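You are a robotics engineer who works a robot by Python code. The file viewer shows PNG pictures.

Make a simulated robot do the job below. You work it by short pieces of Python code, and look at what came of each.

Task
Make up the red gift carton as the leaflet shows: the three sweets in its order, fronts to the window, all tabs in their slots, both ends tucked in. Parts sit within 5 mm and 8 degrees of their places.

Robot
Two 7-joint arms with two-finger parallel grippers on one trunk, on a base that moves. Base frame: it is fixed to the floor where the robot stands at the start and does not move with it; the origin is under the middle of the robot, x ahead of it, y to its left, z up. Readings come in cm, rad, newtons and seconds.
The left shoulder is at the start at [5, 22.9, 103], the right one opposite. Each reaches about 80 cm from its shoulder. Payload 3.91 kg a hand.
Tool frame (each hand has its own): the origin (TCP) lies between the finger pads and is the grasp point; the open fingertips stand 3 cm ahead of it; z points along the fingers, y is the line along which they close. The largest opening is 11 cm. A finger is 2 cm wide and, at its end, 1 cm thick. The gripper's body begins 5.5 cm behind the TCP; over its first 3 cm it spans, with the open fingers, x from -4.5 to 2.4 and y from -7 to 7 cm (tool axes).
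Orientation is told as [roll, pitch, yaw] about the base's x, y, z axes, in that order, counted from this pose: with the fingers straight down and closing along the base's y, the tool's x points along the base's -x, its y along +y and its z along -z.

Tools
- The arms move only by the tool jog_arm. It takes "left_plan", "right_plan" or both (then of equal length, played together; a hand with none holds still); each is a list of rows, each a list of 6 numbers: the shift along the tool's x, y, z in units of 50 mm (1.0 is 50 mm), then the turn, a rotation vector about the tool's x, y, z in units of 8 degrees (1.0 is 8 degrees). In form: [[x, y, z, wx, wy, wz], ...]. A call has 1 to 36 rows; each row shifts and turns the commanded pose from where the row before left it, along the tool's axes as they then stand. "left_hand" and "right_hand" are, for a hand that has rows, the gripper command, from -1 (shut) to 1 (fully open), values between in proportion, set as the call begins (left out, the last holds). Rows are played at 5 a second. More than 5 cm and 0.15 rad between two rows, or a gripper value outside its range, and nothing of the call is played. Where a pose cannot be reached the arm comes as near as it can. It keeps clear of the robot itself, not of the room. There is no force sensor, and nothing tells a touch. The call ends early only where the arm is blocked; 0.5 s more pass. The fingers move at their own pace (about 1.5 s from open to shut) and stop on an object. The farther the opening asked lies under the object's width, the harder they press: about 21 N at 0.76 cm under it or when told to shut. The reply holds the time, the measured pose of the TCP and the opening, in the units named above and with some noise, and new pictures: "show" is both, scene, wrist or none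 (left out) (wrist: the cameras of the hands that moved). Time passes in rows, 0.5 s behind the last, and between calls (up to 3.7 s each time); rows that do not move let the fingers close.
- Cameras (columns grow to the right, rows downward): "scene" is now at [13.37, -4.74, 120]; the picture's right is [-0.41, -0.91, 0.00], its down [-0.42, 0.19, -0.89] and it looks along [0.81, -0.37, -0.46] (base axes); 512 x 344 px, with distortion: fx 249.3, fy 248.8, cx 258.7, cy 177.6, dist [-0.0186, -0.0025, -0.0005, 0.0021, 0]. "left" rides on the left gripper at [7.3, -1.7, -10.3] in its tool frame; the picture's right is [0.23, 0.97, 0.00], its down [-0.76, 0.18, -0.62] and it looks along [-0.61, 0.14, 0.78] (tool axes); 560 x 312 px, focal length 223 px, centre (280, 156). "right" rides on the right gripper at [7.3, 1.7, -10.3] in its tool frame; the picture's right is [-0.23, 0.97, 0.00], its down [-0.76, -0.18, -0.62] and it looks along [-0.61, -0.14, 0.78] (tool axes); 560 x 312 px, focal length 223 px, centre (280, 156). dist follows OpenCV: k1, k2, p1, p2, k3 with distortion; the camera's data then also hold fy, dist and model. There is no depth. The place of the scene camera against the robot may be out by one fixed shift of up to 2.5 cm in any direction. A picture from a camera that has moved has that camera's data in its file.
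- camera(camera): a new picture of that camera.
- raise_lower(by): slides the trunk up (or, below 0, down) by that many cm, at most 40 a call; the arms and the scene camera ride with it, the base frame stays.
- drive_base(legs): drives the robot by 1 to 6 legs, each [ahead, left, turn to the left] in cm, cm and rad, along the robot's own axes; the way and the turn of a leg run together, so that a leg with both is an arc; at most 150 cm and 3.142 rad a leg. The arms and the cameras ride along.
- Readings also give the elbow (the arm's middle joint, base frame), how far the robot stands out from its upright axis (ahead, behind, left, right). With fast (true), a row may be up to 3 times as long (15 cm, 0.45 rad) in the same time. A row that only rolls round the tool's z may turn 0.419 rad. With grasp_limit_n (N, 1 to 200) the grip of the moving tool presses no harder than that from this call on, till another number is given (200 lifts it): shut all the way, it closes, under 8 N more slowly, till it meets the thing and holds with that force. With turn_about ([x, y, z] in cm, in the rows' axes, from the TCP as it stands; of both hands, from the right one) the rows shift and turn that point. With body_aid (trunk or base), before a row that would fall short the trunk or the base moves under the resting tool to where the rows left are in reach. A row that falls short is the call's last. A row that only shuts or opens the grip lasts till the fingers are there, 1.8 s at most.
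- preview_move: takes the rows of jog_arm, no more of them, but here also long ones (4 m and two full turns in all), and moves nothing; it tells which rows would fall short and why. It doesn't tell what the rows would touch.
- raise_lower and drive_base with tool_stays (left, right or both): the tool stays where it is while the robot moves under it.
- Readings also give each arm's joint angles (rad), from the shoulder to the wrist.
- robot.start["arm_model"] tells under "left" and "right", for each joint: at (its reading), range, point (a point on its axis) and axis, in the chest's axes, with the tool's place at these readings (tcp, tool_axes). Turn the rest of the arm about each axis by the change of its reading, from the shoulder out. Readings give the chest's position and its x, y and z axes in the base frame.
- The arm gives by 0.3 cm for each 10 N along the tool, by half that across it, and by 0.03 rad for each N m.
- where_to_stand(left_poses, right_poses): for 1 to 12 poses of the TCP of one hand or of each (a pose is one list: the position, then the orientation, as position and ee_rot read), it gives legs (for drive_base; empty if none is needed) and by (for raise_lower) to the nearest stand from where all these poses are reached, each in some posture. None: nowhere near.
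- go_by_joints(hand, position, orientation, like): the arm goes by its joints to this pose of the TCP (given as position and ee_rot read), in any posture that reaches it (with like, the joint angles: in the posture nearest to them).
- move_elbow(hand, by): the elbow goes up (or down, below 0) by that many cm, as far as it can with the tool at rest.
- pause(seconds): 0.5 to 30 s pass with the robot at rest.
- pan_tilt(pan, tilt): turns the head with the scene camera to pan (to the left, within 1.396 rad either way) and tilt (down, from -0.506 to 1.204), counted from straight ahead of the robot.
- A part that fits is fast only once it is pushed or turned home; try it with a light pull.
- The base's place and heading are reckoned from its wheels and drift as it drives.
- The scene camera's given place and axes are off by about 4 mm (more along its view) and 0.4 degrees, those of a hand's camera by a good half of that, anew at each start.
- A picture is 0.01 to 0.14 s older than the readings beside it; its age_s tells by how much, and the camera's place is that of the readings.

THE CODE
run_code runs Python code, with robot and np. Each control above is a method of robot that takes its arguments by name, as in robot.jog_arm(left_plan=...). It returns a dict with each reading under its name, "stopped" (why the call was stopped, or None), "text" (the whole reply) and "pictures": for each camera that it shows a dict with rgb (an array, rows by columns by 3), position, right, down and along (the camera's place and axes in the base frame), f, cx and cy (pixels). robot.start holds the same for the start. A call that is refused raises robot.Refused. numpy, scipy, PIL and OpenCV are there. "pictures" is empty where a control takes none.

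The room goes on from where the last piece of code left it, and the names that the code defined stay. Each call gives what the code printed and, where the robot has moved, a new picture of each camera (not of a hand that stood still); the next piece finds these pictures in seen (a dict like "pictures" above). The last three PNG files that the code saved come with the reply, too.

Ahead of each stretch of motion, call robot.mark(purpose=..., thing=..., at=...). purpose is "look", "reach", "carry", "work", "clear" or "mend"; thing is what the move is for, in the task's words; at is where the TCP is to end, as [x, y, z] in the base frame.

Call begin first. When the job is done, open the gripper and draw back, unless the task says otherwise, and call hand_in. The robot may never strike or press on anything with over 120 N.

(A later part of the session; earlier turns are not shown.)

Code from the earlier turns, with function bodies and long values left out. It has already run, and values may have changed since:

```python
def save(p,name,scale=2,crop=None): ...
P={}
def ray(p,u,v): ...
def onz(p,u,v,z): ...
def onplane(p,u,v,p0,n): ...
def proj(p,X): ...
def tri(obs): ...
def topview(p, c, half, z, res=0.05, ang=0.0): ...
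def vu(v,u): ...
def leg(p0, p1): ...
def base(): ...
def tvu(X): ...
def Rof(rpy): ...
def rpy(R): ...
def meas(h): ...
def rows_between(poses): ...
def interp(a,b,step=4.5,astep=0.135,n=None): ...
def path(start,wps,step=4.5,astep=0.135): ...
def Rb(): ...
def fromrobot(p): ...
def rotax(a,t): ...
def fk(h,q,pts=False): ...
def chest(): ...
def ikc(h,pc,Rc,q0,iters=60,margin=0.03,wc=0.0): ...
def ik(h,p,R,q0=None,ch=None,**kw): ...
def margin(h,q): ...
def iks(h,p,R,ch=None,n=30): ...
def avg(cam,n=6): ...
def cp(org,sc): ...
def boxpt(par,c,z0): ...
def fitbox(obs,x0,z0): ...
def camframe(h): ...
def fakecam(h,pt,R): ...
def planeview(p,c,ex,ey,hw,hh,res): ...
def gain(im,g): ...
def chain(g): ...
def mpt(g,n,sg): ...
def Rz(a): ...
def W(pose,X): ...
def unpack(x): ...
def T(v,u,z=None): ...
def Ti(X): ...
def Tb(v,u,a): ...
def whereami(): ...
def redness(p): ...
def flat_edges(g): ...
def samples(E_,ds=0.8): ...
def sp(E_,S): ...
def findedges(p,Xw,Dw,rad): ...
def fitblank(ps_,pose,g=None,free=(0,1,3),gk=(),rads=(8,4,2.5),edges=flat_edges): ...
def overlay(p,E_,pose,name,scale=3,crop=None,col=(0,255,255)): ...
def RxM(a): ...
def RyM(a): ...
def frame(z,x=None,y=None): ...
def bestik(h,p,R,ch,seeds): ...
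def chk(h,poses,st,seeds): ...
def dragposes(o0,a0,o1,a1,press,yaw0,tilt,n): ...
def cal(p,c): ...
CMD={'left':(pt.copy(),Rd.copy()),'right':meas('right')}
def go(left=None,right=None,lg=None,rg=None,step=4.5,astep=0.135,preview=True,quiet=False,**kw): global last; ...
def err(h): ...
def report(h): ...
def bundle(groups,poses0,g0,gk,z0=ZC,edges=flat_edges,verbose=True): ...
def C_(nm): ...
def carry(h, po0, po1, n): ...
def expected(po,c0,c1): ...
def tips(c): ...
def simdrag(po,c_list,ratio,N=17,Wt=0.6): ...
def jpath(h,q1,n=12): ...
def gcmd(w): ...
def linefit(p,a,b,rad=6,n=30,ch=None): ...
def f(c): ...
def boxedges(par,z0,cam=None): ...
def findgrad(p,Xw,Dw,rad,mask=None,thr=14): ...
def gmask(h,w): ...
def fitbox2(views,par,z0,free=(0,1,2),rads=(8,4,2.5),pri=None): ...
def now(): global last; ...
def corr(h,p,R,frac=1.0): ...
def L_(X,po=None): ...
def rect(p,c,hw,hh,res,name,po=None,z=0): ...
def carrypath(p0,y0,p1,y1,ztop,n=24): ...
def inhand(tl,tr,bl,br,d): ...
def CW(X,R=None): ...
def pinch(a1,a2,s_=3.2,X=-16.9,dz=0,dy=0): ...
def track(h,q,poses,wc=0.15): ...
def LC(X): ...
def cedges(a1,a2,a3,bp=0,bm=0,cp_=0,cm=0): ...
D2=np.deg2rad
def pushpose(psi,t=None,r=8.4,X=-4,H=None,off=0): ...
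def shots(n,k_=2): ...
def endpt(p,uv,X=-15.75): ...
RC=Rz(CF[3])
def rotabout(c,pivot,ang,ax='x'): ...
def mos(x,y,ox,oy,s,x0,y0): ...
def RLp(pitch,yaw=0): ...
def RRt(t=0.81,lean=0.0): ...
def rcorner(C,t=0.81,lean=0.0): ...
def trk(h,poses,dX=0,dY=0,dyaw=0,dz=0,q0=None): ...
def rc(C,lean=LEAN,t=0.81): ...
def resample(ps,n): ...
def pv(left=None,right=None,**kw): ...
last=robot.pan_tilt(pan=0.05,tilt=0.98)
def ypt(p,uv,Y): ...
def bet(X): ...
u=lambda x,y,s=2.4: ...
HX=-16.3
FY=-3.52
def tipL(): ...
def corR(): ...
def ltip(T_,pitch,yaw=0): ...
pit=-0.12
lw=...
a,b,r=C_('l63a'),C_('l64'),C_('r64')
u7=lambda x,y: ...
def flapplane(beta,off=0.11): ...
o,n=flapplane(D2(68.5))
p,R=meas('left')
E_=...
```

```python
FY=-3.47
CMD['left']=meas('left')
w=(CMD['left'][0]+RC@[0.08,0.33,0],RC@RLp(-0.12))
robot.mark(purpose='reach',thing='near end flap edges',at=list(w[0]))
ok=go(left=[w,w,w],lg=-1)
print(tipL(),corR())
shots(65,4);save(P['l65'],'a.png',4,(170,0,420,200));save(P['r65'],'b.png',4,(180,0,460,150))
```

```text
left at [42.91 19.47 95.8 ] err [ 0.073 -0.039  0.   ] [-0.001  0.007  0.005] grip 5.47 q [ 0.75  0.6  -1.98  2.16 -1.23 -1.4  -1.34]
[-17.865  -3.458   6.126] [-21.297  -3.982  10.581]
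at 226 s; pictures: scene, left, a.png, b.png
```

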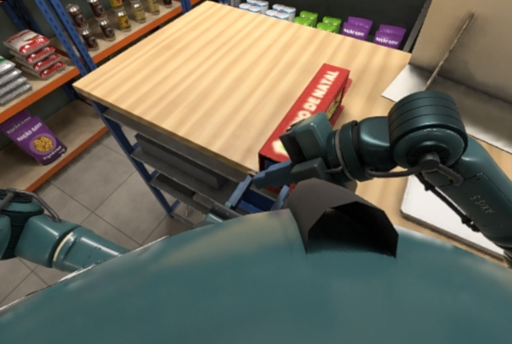

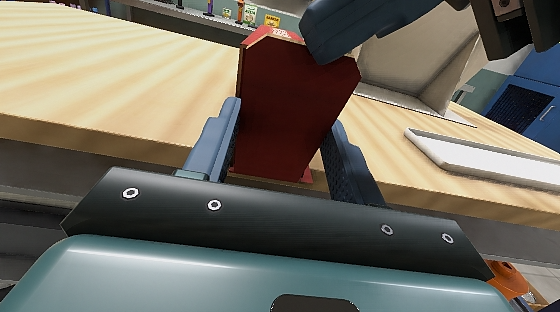

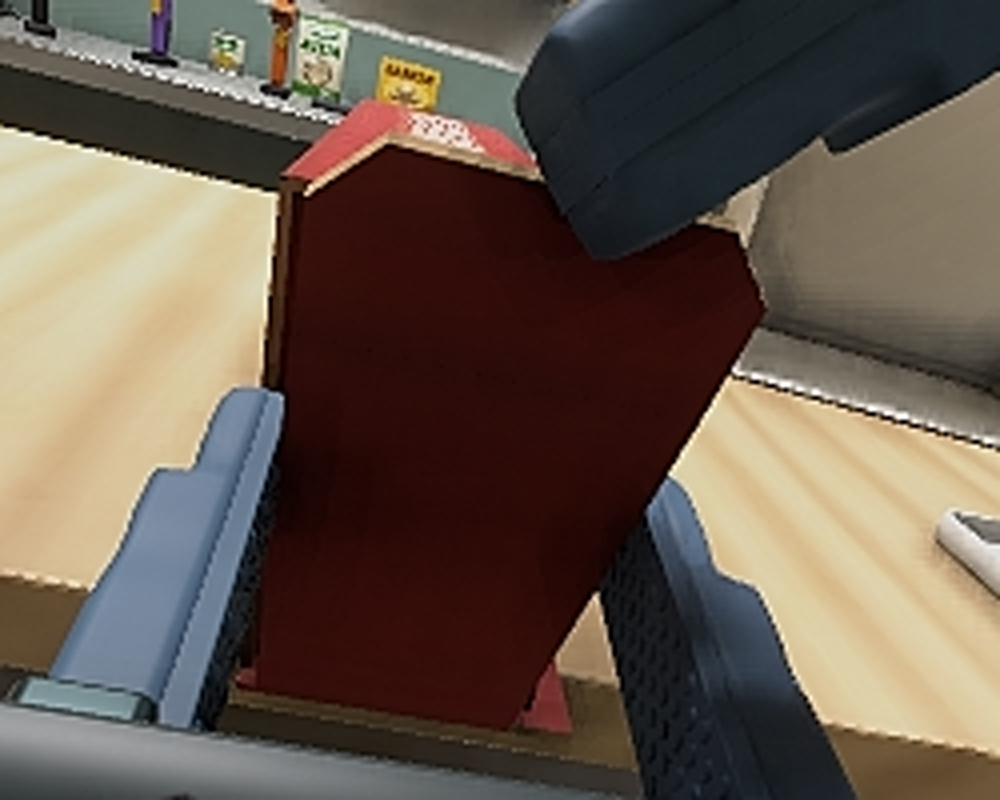

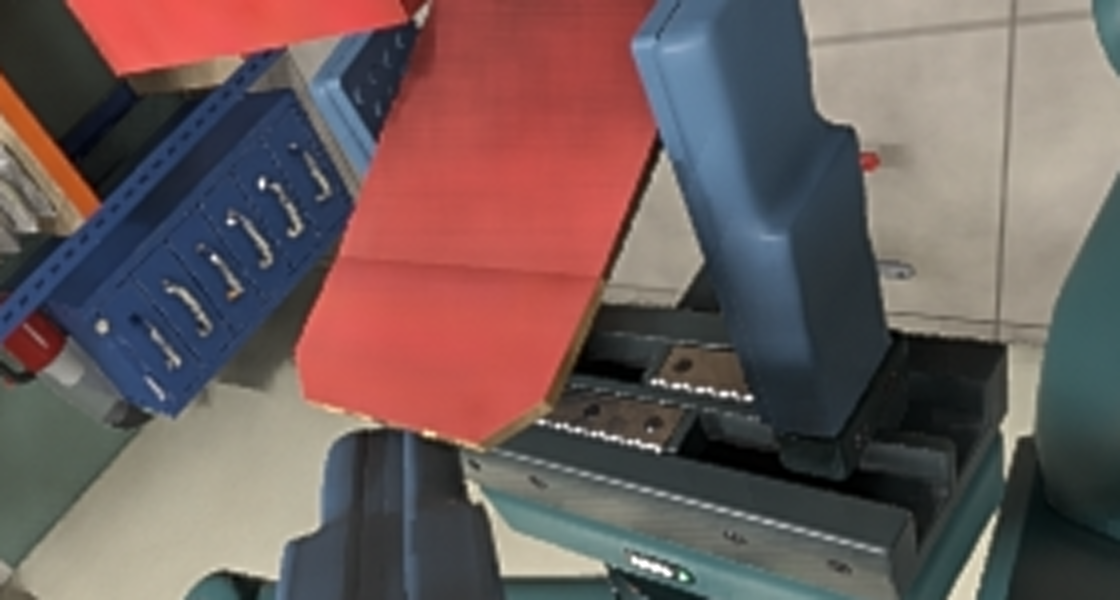

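```python
CMD['right']=meas('right');CMD['left']=(CMD['left'][0],CMD['left'][1])
wipe=[rc([-19.8,-3.8,10.7],0.37),rc([-18.6,-3.7,10.1],0.41),rc([-18.1,-3.7,9.2],0.45),rc([-18.1,-3.7,8.45],0.45)]
def trk0(h,poses,wc=0.0):
    c,Rc=chest();q=np.array(last[h+'_joint angles']);prev=CMD[h]
    for w in poses:
        for p,R in interp(prev,w,2,0.1): q,e,a=ik(h,p,R,q,wc=wc,iters=30)
        prev=w;Ps=fk(h,q,True)[2];print('  ',LC(w[0]).round(1),q.round(2),'e %.2f'%(e+10*a),'elb',LC(c+Rc@Ps[3]).round(1),'wr',LC(c+Rc@Ps[5]).round(1))
trk0('right',[CMD['right']]+wipe);pv(right=wipe);print(LC(np.array(last['right_elbow'])))
```

```text
[-21.4  -5.4  13.5] [ 0.59  0.55 -0.81  2.39 -2.08  1.32  1.96] e 0.00 elb [-12.7 -44.1   9.7] wr [-17.1 -19.2  25.9]
   [-19.7  -5.2  13.6] [ 0.59  0.56 -0.77  2.34 -2.    1.3   1.92] e 0.00 elb [-12.4 -44.4  10. ] wr [-15.  -19.   25.8]
   [-18.4  -5.1  13. ] [ 0.58  0.57 -0.75  2.28 -1.94  1.27  1.87] e 0.00 elb [-12.6 -45.   10.1] wr [-13.2 -18.9  25. ]
   [-17.8  -5.1  12.1] [ 0.56  0.58 -0.74  2.24 -1.9   1.24  1.83] e 0.00 elb [-13.  -45.4   9.8] wr [-12.1 -18.9  23.9]
   [-17.8  -5.1  11.3] [ 0.54  0.59 -0.74  2.23 -1.91  1.23  1.81] e 0.01 elb [-13.3 -45.7   9.6] wr [-12.1 -18.9  23.1]
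4 every row is in reach
[-12.956 -44.302   9.57 ]
at 226 s; pictures: scene
```

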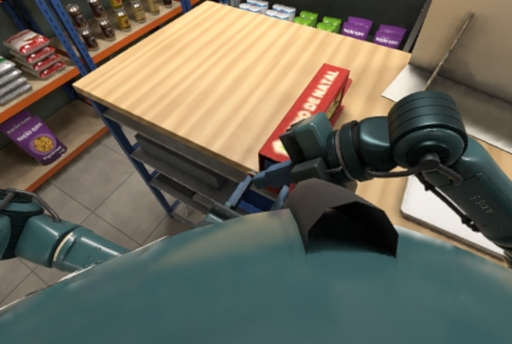

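```python
robot.mark(purpose='work',thing='fold the tongue of the near end flap',at=list(wipe[-1][0]))
ok=go(right=wipe)
print(tipL(),corR(),LC(np.array(last['right_elbow'])),last['left_grip_width'])
shots(66,4);save(P['l66'],'a.png',5,(200,0,420,190));save(P['r66'],'b.png',4,(160,0,440,170))
```

```text
right at [ 46.24  18.49 101.04] err [ 0.116 -0.009 -0.298] [-0.002 -0.001  0.   ] grip 0.0 q [ 0.54  0.58 -0.74  2.22 -1.91  1.23  1.8 ]
[-17.865  -3.461   6.126] [-17.986  -3.739   8.15 ] [-13.46  -45.665   9.56 ] 5.47
at 227 s; pictures: scene, right, a.png, b.png
```

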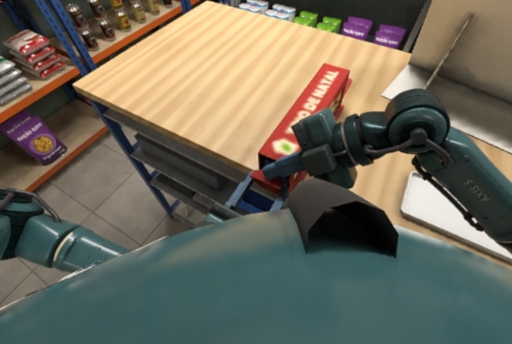

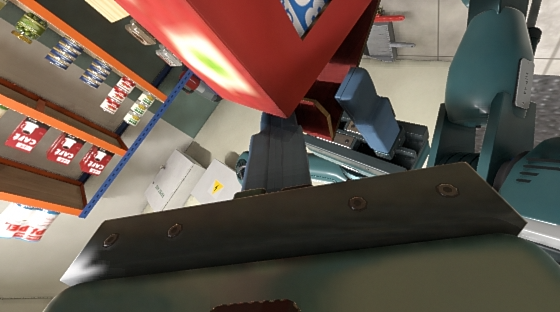

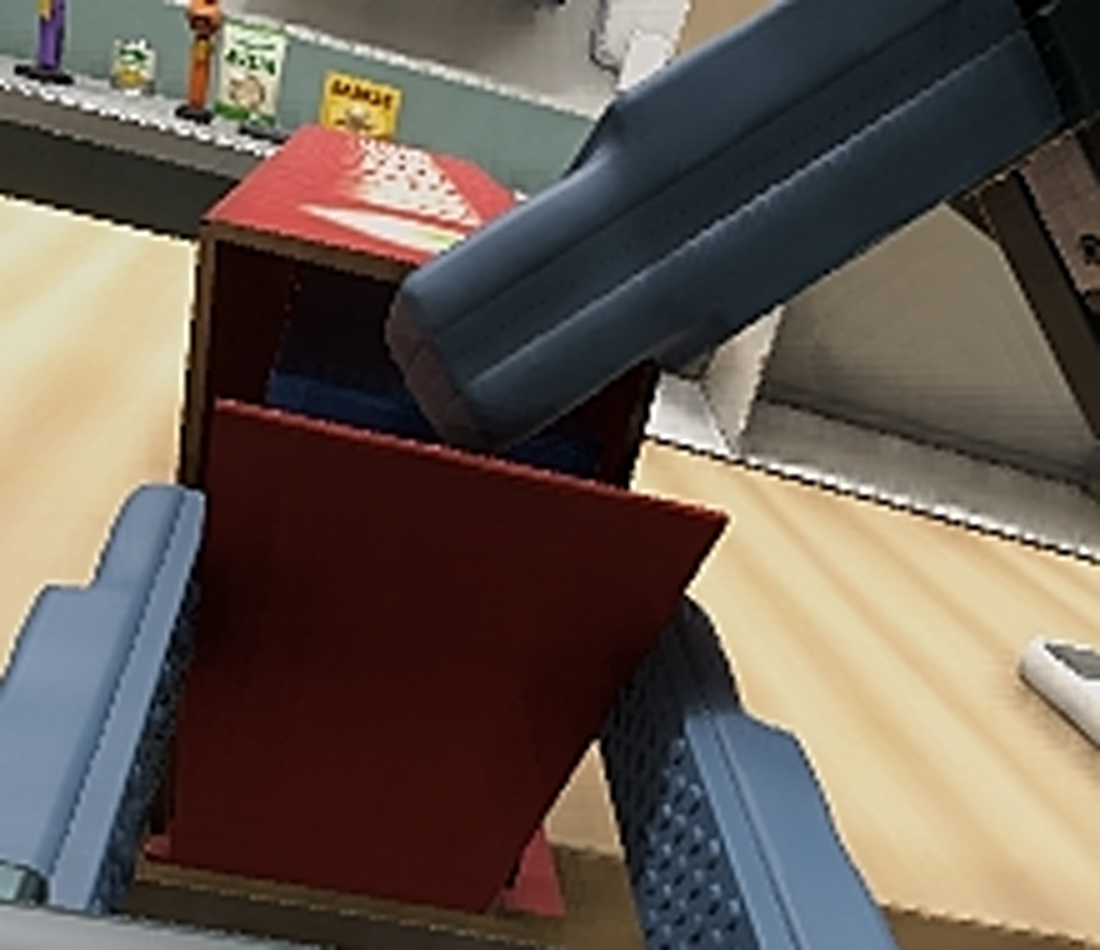

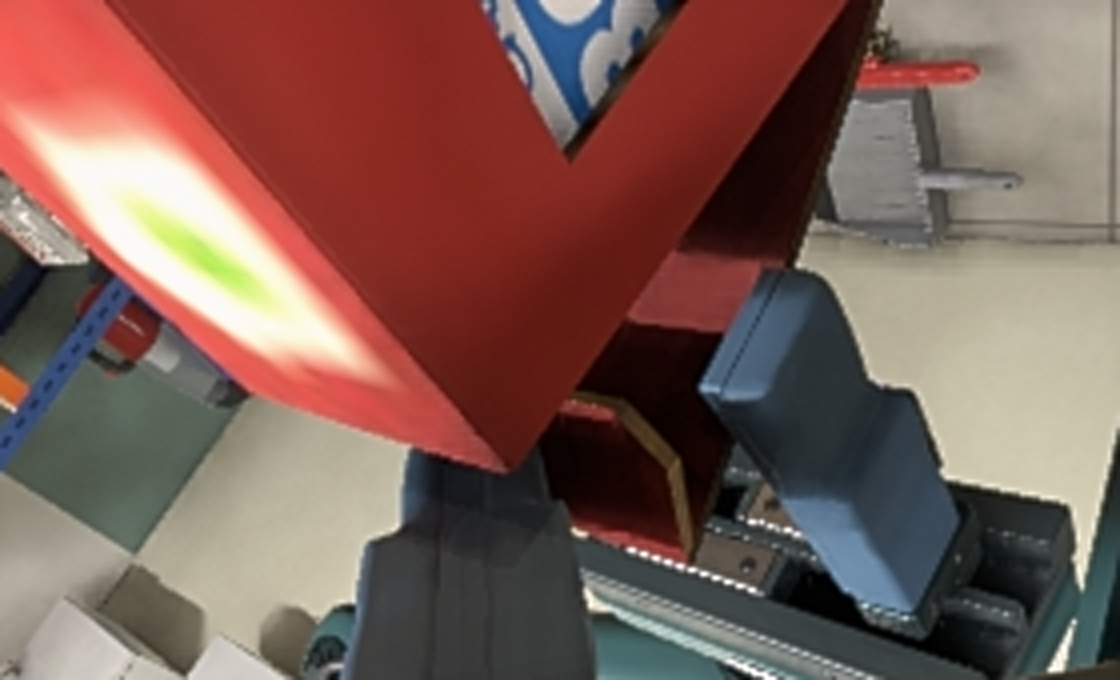

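```python
r=C_('r66');u4=lambda x,y:mos(x,y,0,0,4,160,0)
A_=ypt(r,u4(688,560),-6.3);B_=ypt(r,u4(676,465),-6.3);T_=ypt(r,u4(615,402),-5.5);print(A_,B_,T_,bet(A_),np.degrees(np.arctan2(T_[2]-A_[2],T_[0]-A_[0])))
b=C_('l66');u5=lambda x,y:mos(x,y,0,0,5,200,0)
X,r_=tri([(b,*u5(728,515)),(r,*u4(692,562))]);print(LC(X),r_,bet(LC(X)))
LG=meas('left');B0=68.0
def lflap(beta,LG_=None,B0_=None): return rotabout(LG if LG_ is None else LG_,[HX,0,0.11],D2(beta-(B0 if B0_ is None else B0_)),'y')
CMD['right']=meas('right')
lw=[lflap(72),lflap(76.5)];rw=[rc([-17.5,-3.7,8.75],0.39),rc([-16.95,-3.7,9.05],0.33)]
print(LC(lw[-1][0]+2.9*lw[-1][1][:,2]))
robot.mark(purpose='work',thing='tuck the tongue of the near end flap',at=list(lw[-1][0]))
ok=go(left=lw,right=rw)
print(tipL(),corR(),LC(np.array(last['right_elbow'])),last['left_grip_width'])
shots(67,4);save(P['l67'],'a.png',5,(200,0,420,190));save(P['r67'],'b.png',5,(200,20,420,170))
```

```text
[-20.193  -6.3     8.618] [-18.595  -6.3     7.887] [-17.609  -5.5     7.662] [65.42  9.36] -20.309168151237966
[-19.417  -6.803   8.938] [0.06939017683618752, 0.06939017683619278] [70.55  9.36]
[-16.959  -3.461   6.292]
left at [43.86 19.54 96.51] err [ 0.081 -0.121  0.115] [-0.001  0.002  0.004] grip 5.47 q [ 0.78  0.6  -1.92  2.26 -1.   -1.37 -1.46]
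right at [ 47.03  18.79 101.84] err [ 0.123  0.12  -0.111] [ 0.001  0.006 -0.001] grip 0.0 q [ 0.58  0.59 -0.76  2.25 -1.98  1.25  1.8 ]
[-16.906  -3.584   6.4  ] [-16.821  -3.604   8.941] [-12.637 -45.273   9.88 ] 5.47
at 229 s; pictures: scene, right, left, a.png, b.png
```

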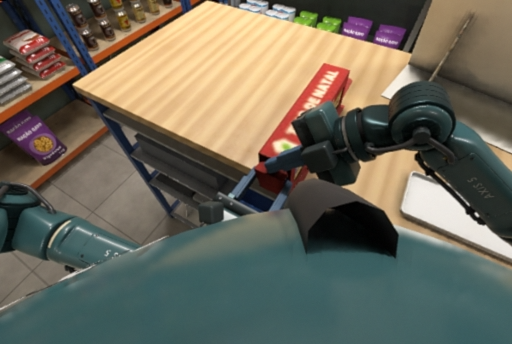

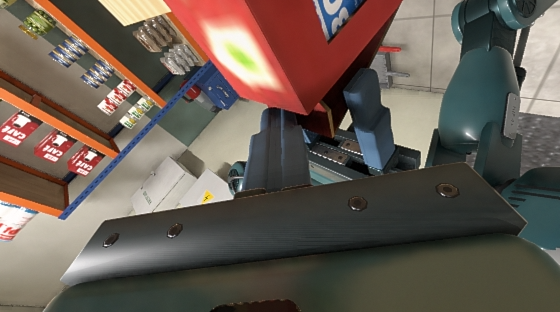

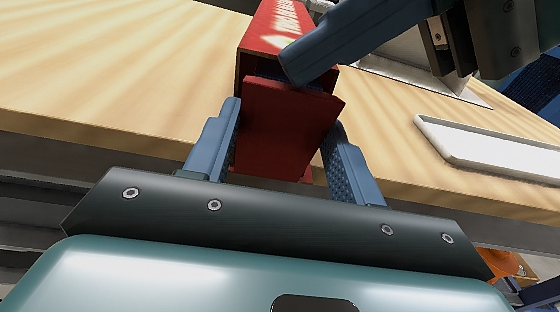

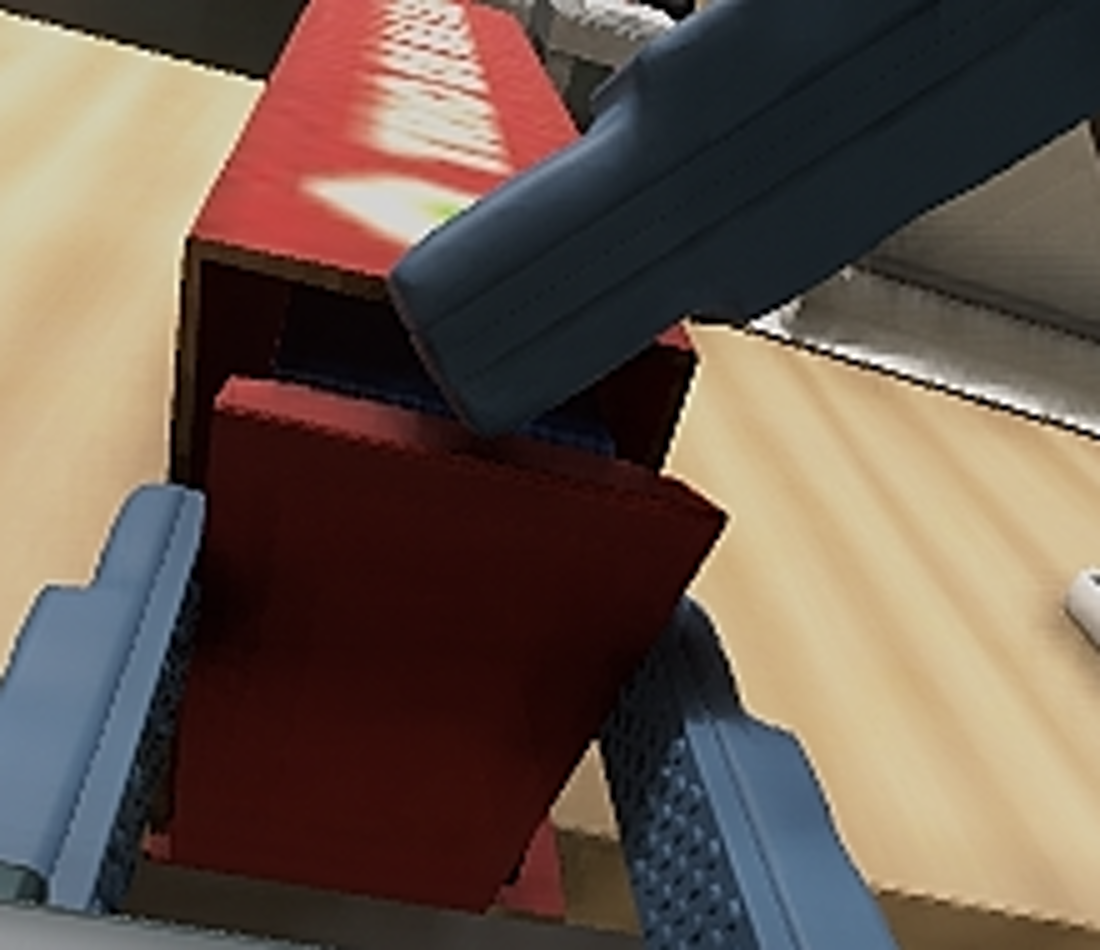

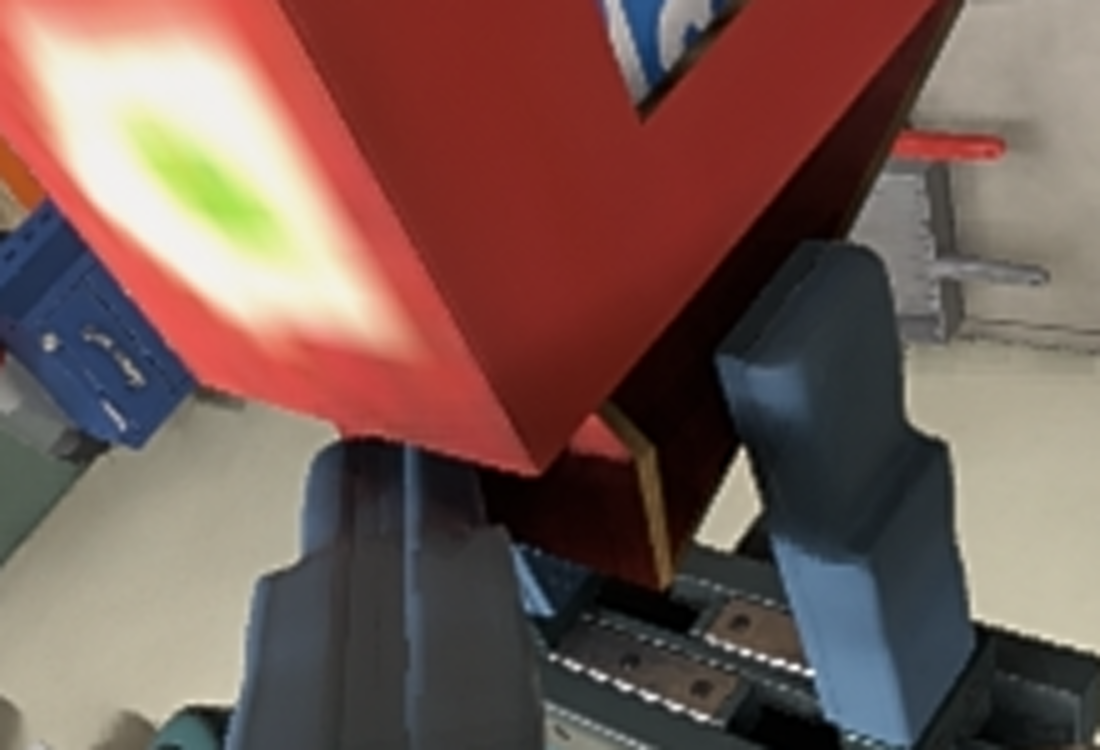

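```python
lw=[lflap(78.7),lflap(80.7),lflap(82.2),lflap(83.5)]
lw=[(p+[0,0,-0.08],R) for p,R in lw]
rw=[rc([-16.85,-3.7,9.1],0.33),rc([-16.75,-3.7,9.25],0.33),rc([-16.75,-3.7,9.6],0.33),rc([-16.8,-3.7,10.3],0.33)]
robot.mark(purpose='work',thing='tuck the tongue of the near end flap',at=list(lw[-1][0]))
ok=go(left=lw,right=rw)
print(tipL(),corR(),LC(np.array(last['right_elbow'])),last['left_grip_width'])
shots(68,4);save(P['l68'],'a.png',5,(200,0,420,190));save(P['r68'],'b.png',5,(200,20,420,170))
```

```text
left at [44.46 19.74 96.88] err [-0.093 -0.091  0.179] [-0.001 -0.002  0.003] grip 5.47 q [ 0.82  0.6  -1.87  2.31 -0.8  -1.37 -1.55]
right at [ 47.51  18.91 102.95] err [ 0.456  0.207 -0.251] [ 0.001  0.006 -0.001] grip 0.0 q [ 0.61  0.58 -0.74  2.25 -1.96  1.27  1.81]
[-16.31  -3.52   6.43] [-16.326  -3.59   10.051] [-12.408 -45.118  10.23 ] 5.47
at 230 s; pictures: scene, right, left, a.png, b.png
```

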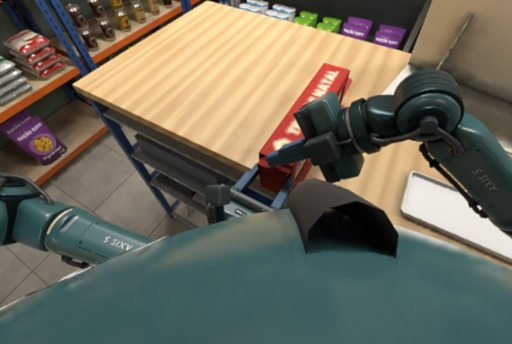

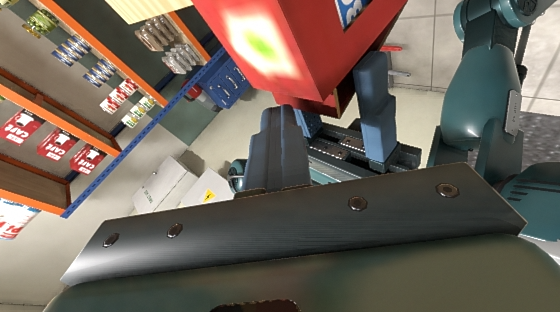

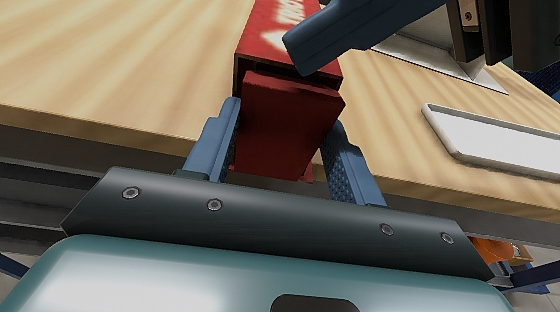

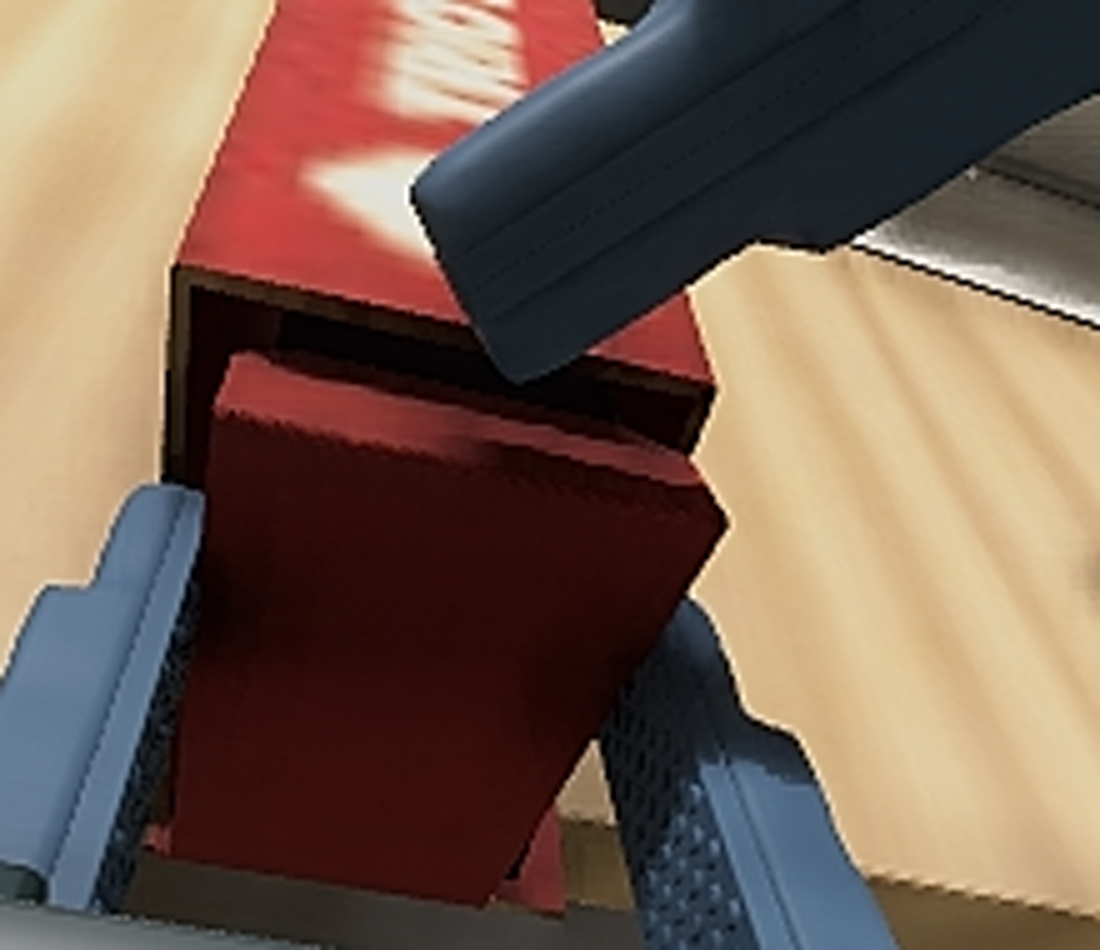

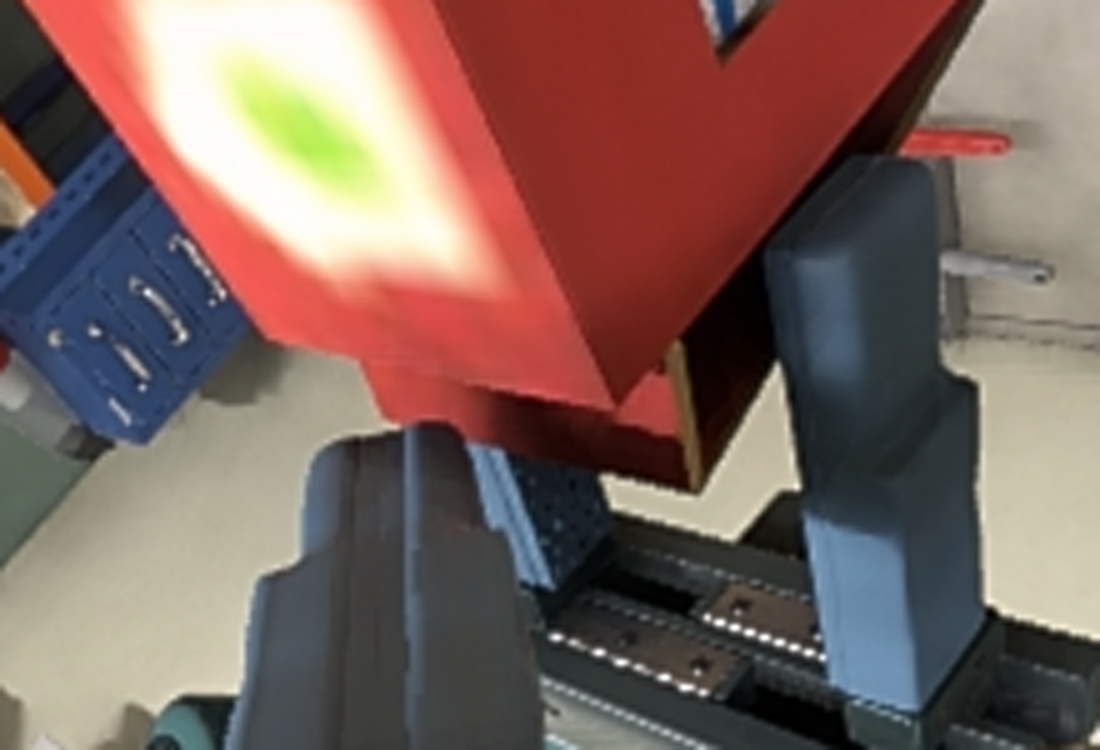

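```python
P['l68']=avg('left',8);P['r68']=avg('right',8)
b,r=C_('l68'),C_('r68');u5=lambda x,y:mos(x,y,0,0,5,200,0);v5=lambda x,y:mos(x,y,0,0,5,200,20)
for nm,obs in [('top front',[(b,*u5(718,385)),(r,*v5(617,408))]),('top back',[(b,*u5(172,263)),(r,*v5(268,340))]),('crease front',[(b,*u5(729,520)),(r,*v5(697,493))]),('crease back',[(b,*u5(216,412)),(r,*v5(385,418))]),('ch front',[(b,*u5(692,455)),(r,*v5(668,345))])]:
    X,r_=tri(obs);print(nm,LC(X),np.round(r_,2))
for nm,uv in [('tb out',(172,263)),('tb in',(192,287)),('tf in',(697,397)),('tf out',(718,385))]: print(nm,endpt(b,u5(*uv),-15.85))
for nm,uv in [('floor f',(563,912)),('floor b',(147,845))]: print(nm,endpt(b,u5(*uv),-16.2))
save(gain(P['l68']['rgb'],2.2),'a.png',10,(225,40,360,130));save(gain(P['r68']['rgb'],1.8),'b.png',10,(290,50,380,130))
```

```text
top front [-15.383  -6.532  10.071] [0. 0.]
top back [-15.568  -0.118   9.999] [0.01 0.01]
crease front [-17.344  -6.586   9.519] [0.01 0.01]
crease back [-17.474  -0.938   9.494] [0.03 0.03]
ch front [-15.382  -6.596   9.148] [0.02 0.02]
tb out [-15.85   -0.155  10.135]
tb in [-15.85   -0.388   9.929]
tf in [-15.85   -6.188  10.086]
tf out [-15.85   -6.357  10.28 ]
floor f [-16.2    -7.79    0.703]
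floor b [-16.2    -0.532   0.541]
at 230 s; pictures: a.png, b.png
```

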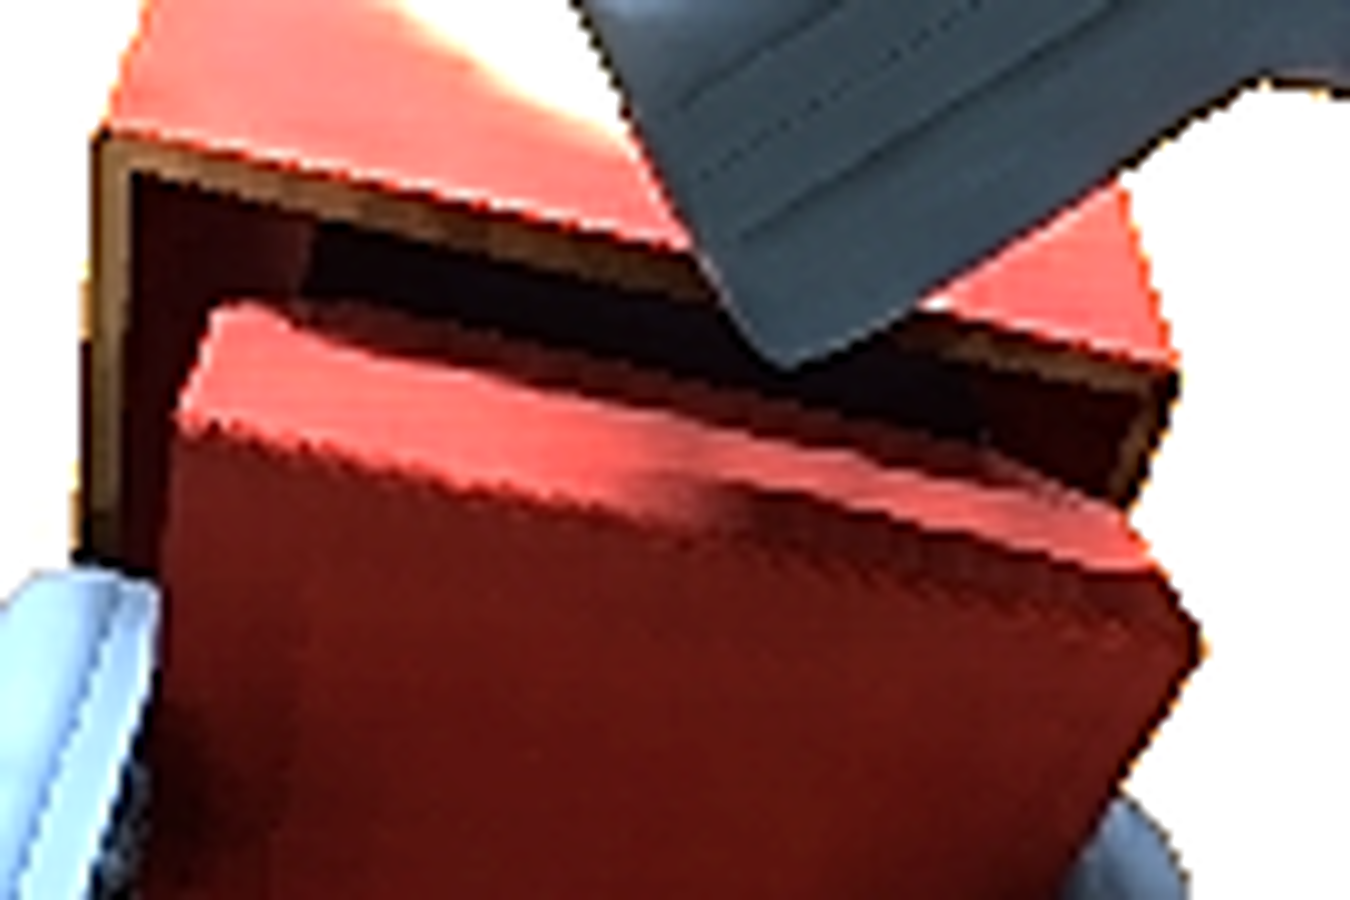

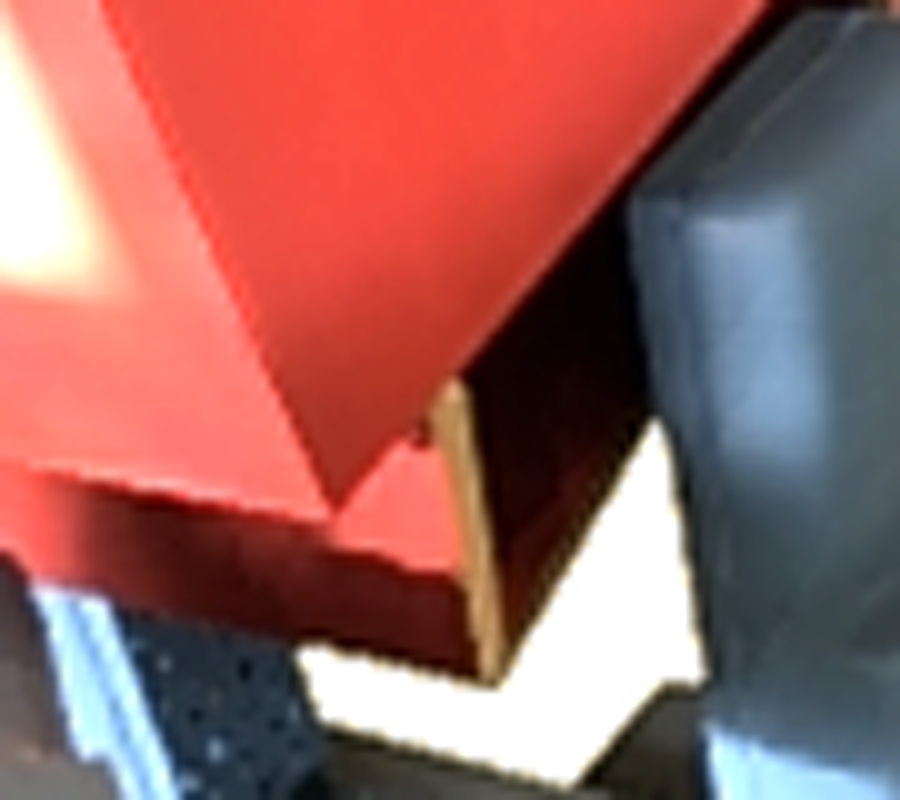

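```python
CMD['right']=meas('right')
def rtip(T_,t=0.0,lean=0.0,yaw=0.0): R=Rz(yaw)@RRt(t,lean);return CW(np.array(T_)-2.9*R[:,2],R)
print(LC(CMD['right'][0]+2.9*CMD['right'][1][:,2]))
rw=[rtip([-15.8,-3.2,14.3],0.72,0.3),rtip([-8,-3.5,14.8],0.35,0.14),rtip([-1.0,-3.6,13.0],0.04,0.02),rtip([0.3,-3.6,11.3],0,0)]
trk0('right',rw);pv(right=rw)
turn=[rtip([0.3,-3.6,7.3],0,0,yaw=a) for a in np.linspace(0,np.pi,5)]
trk0('right',rw+turn);pv(right=rw+turn,astep=0.4,step=10)
```

```text
[-17.031  -2.901  11.066]
   [-15.2  -5.1  16.4] [ 0.77  0.55 -0.73  2.21 -1.86  1.43  1.86] e 0.00 elb [ -9.3 -42.5  13.2] wr [-10.9 -17.6  30. ]
   [-7.6 -4.5 17.5] [ 1.1   0.44 -0.87  1.85 -1.79  1.76  1.71] e 0.00 elb [ -5.2 -36.9  19.9] wr [ -5.1 -11.   35.2]
   [-0.9 -3.7 15.9] [ 1.28  0.32 -1.04  1.49 -1.88  1.92  1.51] e 0.00 elb [ -4.4 -32.3  24.1] wr [-0.6 -4.5 34.9]
   [ 0.3 -3.6 14.2] [ 1.28  0.31 -1.08  1.43 -1.92  1.91  1.47] e 0.03 elb [ -4.6 -31.8  24. ] wr [ 0.3 -3.6 33.2]
8 every row is in reach
   [-15.2  -5.1  16.4] [ 0.77  0.55 -0.73  2.21 -1.86  1.43  1.86] e 0.00 elb [ -9.3 -42.5  13.2] wr [-10.9 -17.6  30. ]
   [-7.6 -4.5 17.5] [ 1.1   0.44 -0.87  1.85 -1.79  1.76  1.71] e 0.00 elb [ -5.2 -36.9  19.9] wr [ -5.1 -11.   35.2]
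   [-0.9 -3.7 15.9] [ 1.28  0.32 -1.04  1.49 -1.88  1.92  1.51] e 0.00 elb [ -4.4 -32.3  24.1] wr [-0.6 -4.5 34.9]
   [ 0.3 -3.6 14.2] [ 1.28  0.31 -1.08  1.43 -1.92  1.91  1.47] e 0.03 elb [ -4.6 -31.8  24. ] wr [ 0.3 -3.6 33.2]
   [ 0.3 -3.6 10.2] [ 1.22  0.32 -1.12  1.42 -1.97  1.84  1.45] e 0.00 elb [ -5.  -32.3  22.1] wr [ 0.3 -3.6 29.2]
   [ 0.3 -3.6 10.2] [ 1.27  0.34 -1.19  1.42 -1.9   1.79  0.69] e 0.00 elb [ -4.5 -32.7  23.4] wr [ 0.3 -3.6 29.2]
   [ 0.3 -3.6 10.2] [ 1.31  0.35 -1.26  1.42 -1.85  1.75 -0.09] e 0.00 elb [ -4.2 -33.   24.5] wr [ 0.3 -3.6 29.2]
   [ 0.3 -3.6 10.2] [ 1.34  0.36 -1.31  1.42 -1.81  1.71 -0.86] e 0.00 elb [ -4.  -33.1  25.5] wr [ 0.3 -3.6 29.2]
   [ 0.3 -3.6 10.2] [ 1.37  0.37 -1.36  1.42 -1.77  1.68 -1.64] e 0.00 elb [ -3.8 -33.2  26.3] wr [ 0.3 -3.6 29.2]
14 every row is in reach
at 230 s; pictures: scene
```

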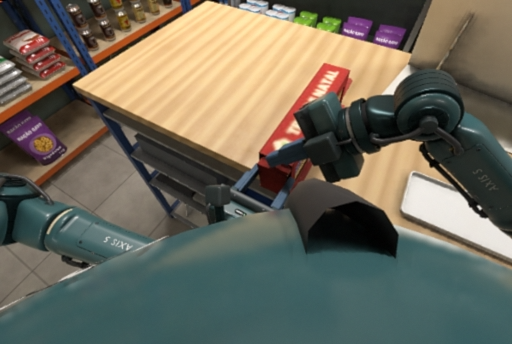

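```python
robot.mark(purpose='reach',thing='red gift carton',at=list(rw[-1][0]))
ok=go(right=rw,rg=gcmd(9.0))
def tipR(): p,R=meas('right');return LC(p+2.9*R[:,2])
print(tipL(),tipR(),LC(np.array(last['right_elbow'])),last['left_grip_width'])
shots(69,4);save(P['l69'],'a.png',5,(200,0,420,190));save(P['r69'],'b.png',2.4)
```

```text
right at [ 63.49  23.68 104.43] err [-0.005 -0.177  0.23 ] [ 0.002 -0.002 -0.002] grip 9.03 q [ 1.43  0.36 -1.3   1.43 -1.74  1.77  1.51]
[-16.26   -3.518   6.424] [ 0.263 -3.766 11.53 ] [ -3.515 -33.33   27.75 ] 5.47
at 232 s; pictures: scene, right, a.png, b.png
```

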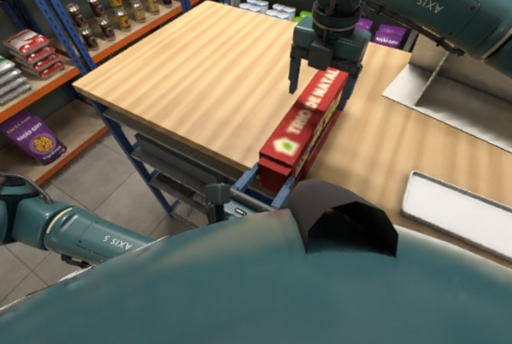

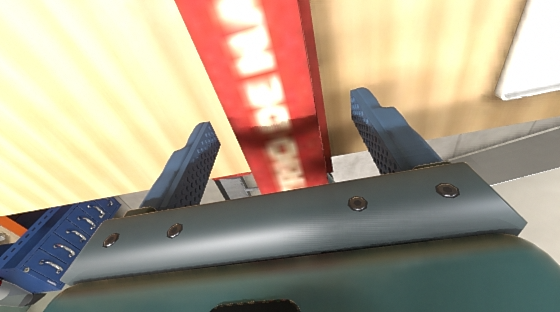

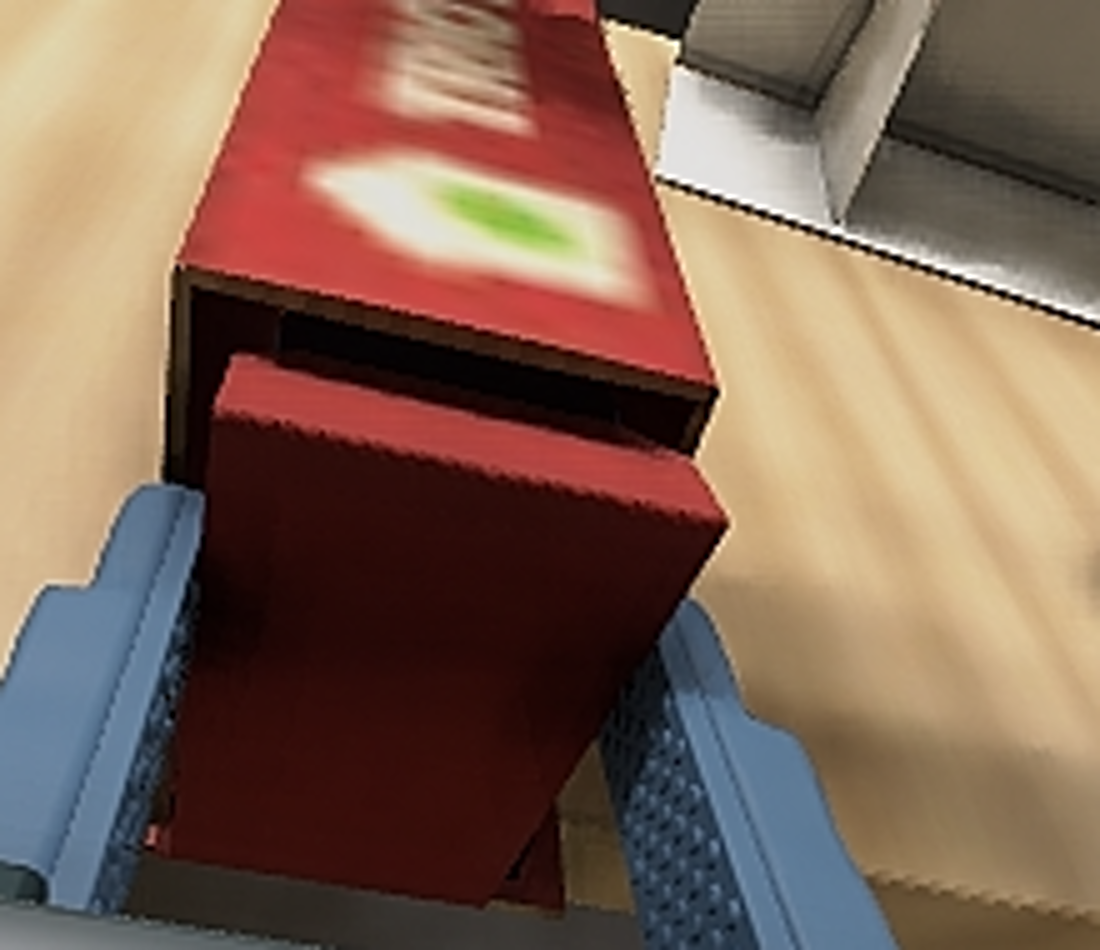

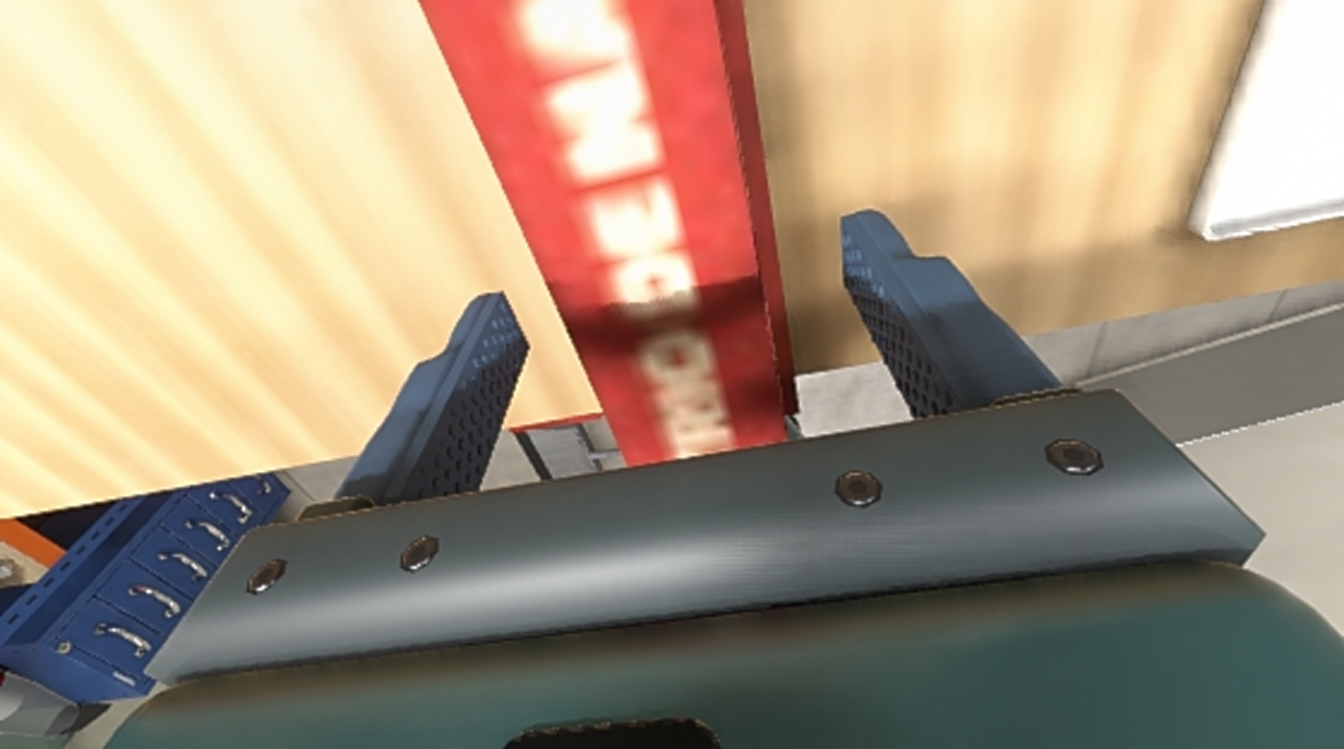

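```python
r=C_('r69')
for uv in [(420,0),(520,227),(625,465),(718,0),(752,220),(786,440)]: print(uv,LC(onz(r,*u(*uv),100.05)))
for uv in [(743,0),(771,220),(797,412)]: print('lip',uv,LC(onz(r,*u(*uv),90.22)))
p,R=meas('right');E_=[]
for s in(1,-1):
    q=[p+R@[x,s*4.515,z] for x,z in[(1,0),(1,2.9),(-1,2.9),(-1,0)]];E_+=list(zip(q,q[1:]))
overlay(r,E_,None,'a.png',4,(150,0,420,200))
```

```text
(420, 0) [ 8.112  0.217 10.05 ]
(520, 227) [ 2.68  0.17 10.05]
(625, 465) [-7.561  0.076 10.05 ]
(718, 0) [ 6.604 -6.228 10.05 ]
(752, 220) [ 1.389 -6.264 10.05 ]
(786, 440) [-7.602 -6.326 10.05 ]
lip (743, 0) [ 5.669 -7.659  0.22 ]
lip (771, 220) [-3.08  -7.684  0.22 ]
lip (797, 412) [-15.687  -7.815   0.22 ]
at 232 s; pictures: a.png
```

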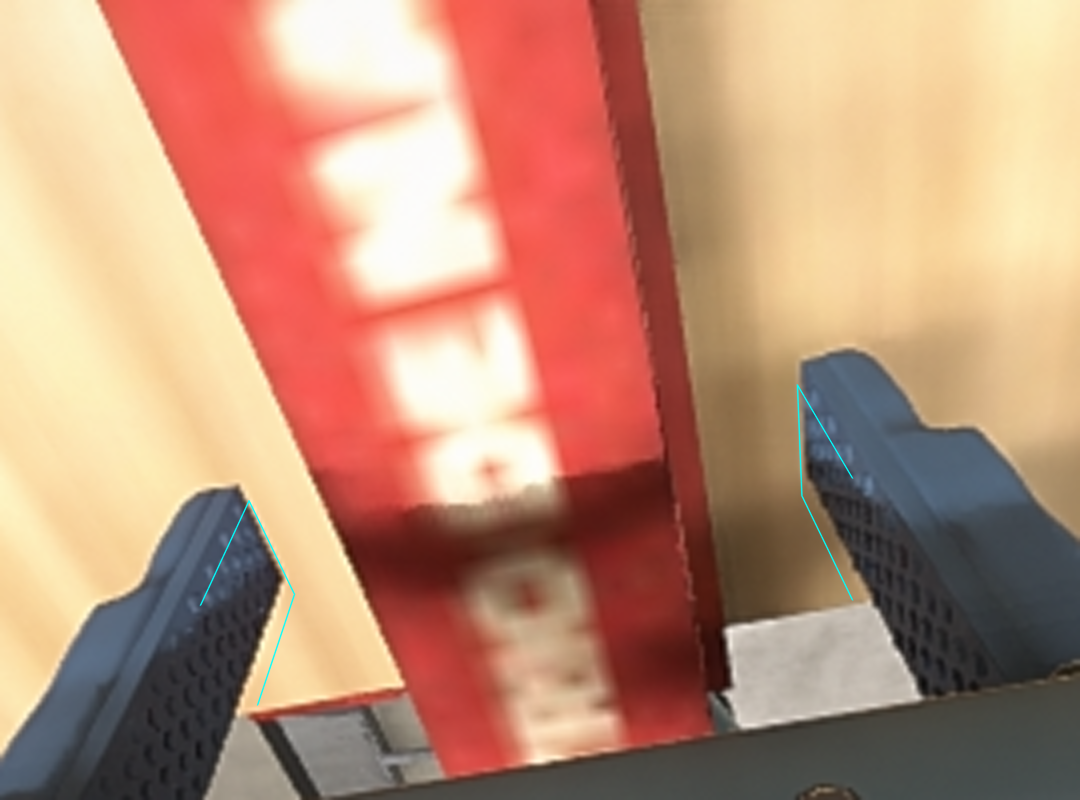

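```python
CMD['right']=meas('right')
w=rtip([0.4,-3.5,7.2],0,0,0.008)
robot.mark(purpose='reach',thing='red gift carton',at=list(w[0]))
ok=go(right=[w],step=2.5);print(tipR())
CMD['right']=meas('right')
ok=go(right=[w,w,w,w],rg=-1,grasp_limit_n=15)
print(tipL(),tipR(),last['left_grip_width'],last['right_grip_width'])
shots(70,4);save(P['l70'],'a.png',5,(200,0,420,190));save(P['r70'],'b.png',2.4)
```

```text
right at [63.46 23.97 99.95] err [-0.111 -0.006 -0.15 ] [ 0.003 -0.001 -0.004] grip 9.03 q [ 1.36  0.36 -1.34  1.42 -1.79  1.69  1.5 ]
[ 0.296 -3.473  7.05 ]
right at [ 63.52  24.12 100.14] err [-0.051  0.144  0.04 ] [-0.005  0.001  0.006] grip 6.47 q [ 1.37  0.35 -1.34  1.4  -1.78  1.7   1.48]
[-16.178  -3.499   6.416] [ 0.375 -3.363  7.24 ] 5.47 6.47
at 235 s; pictures: scene, right, a.png, b.png
```

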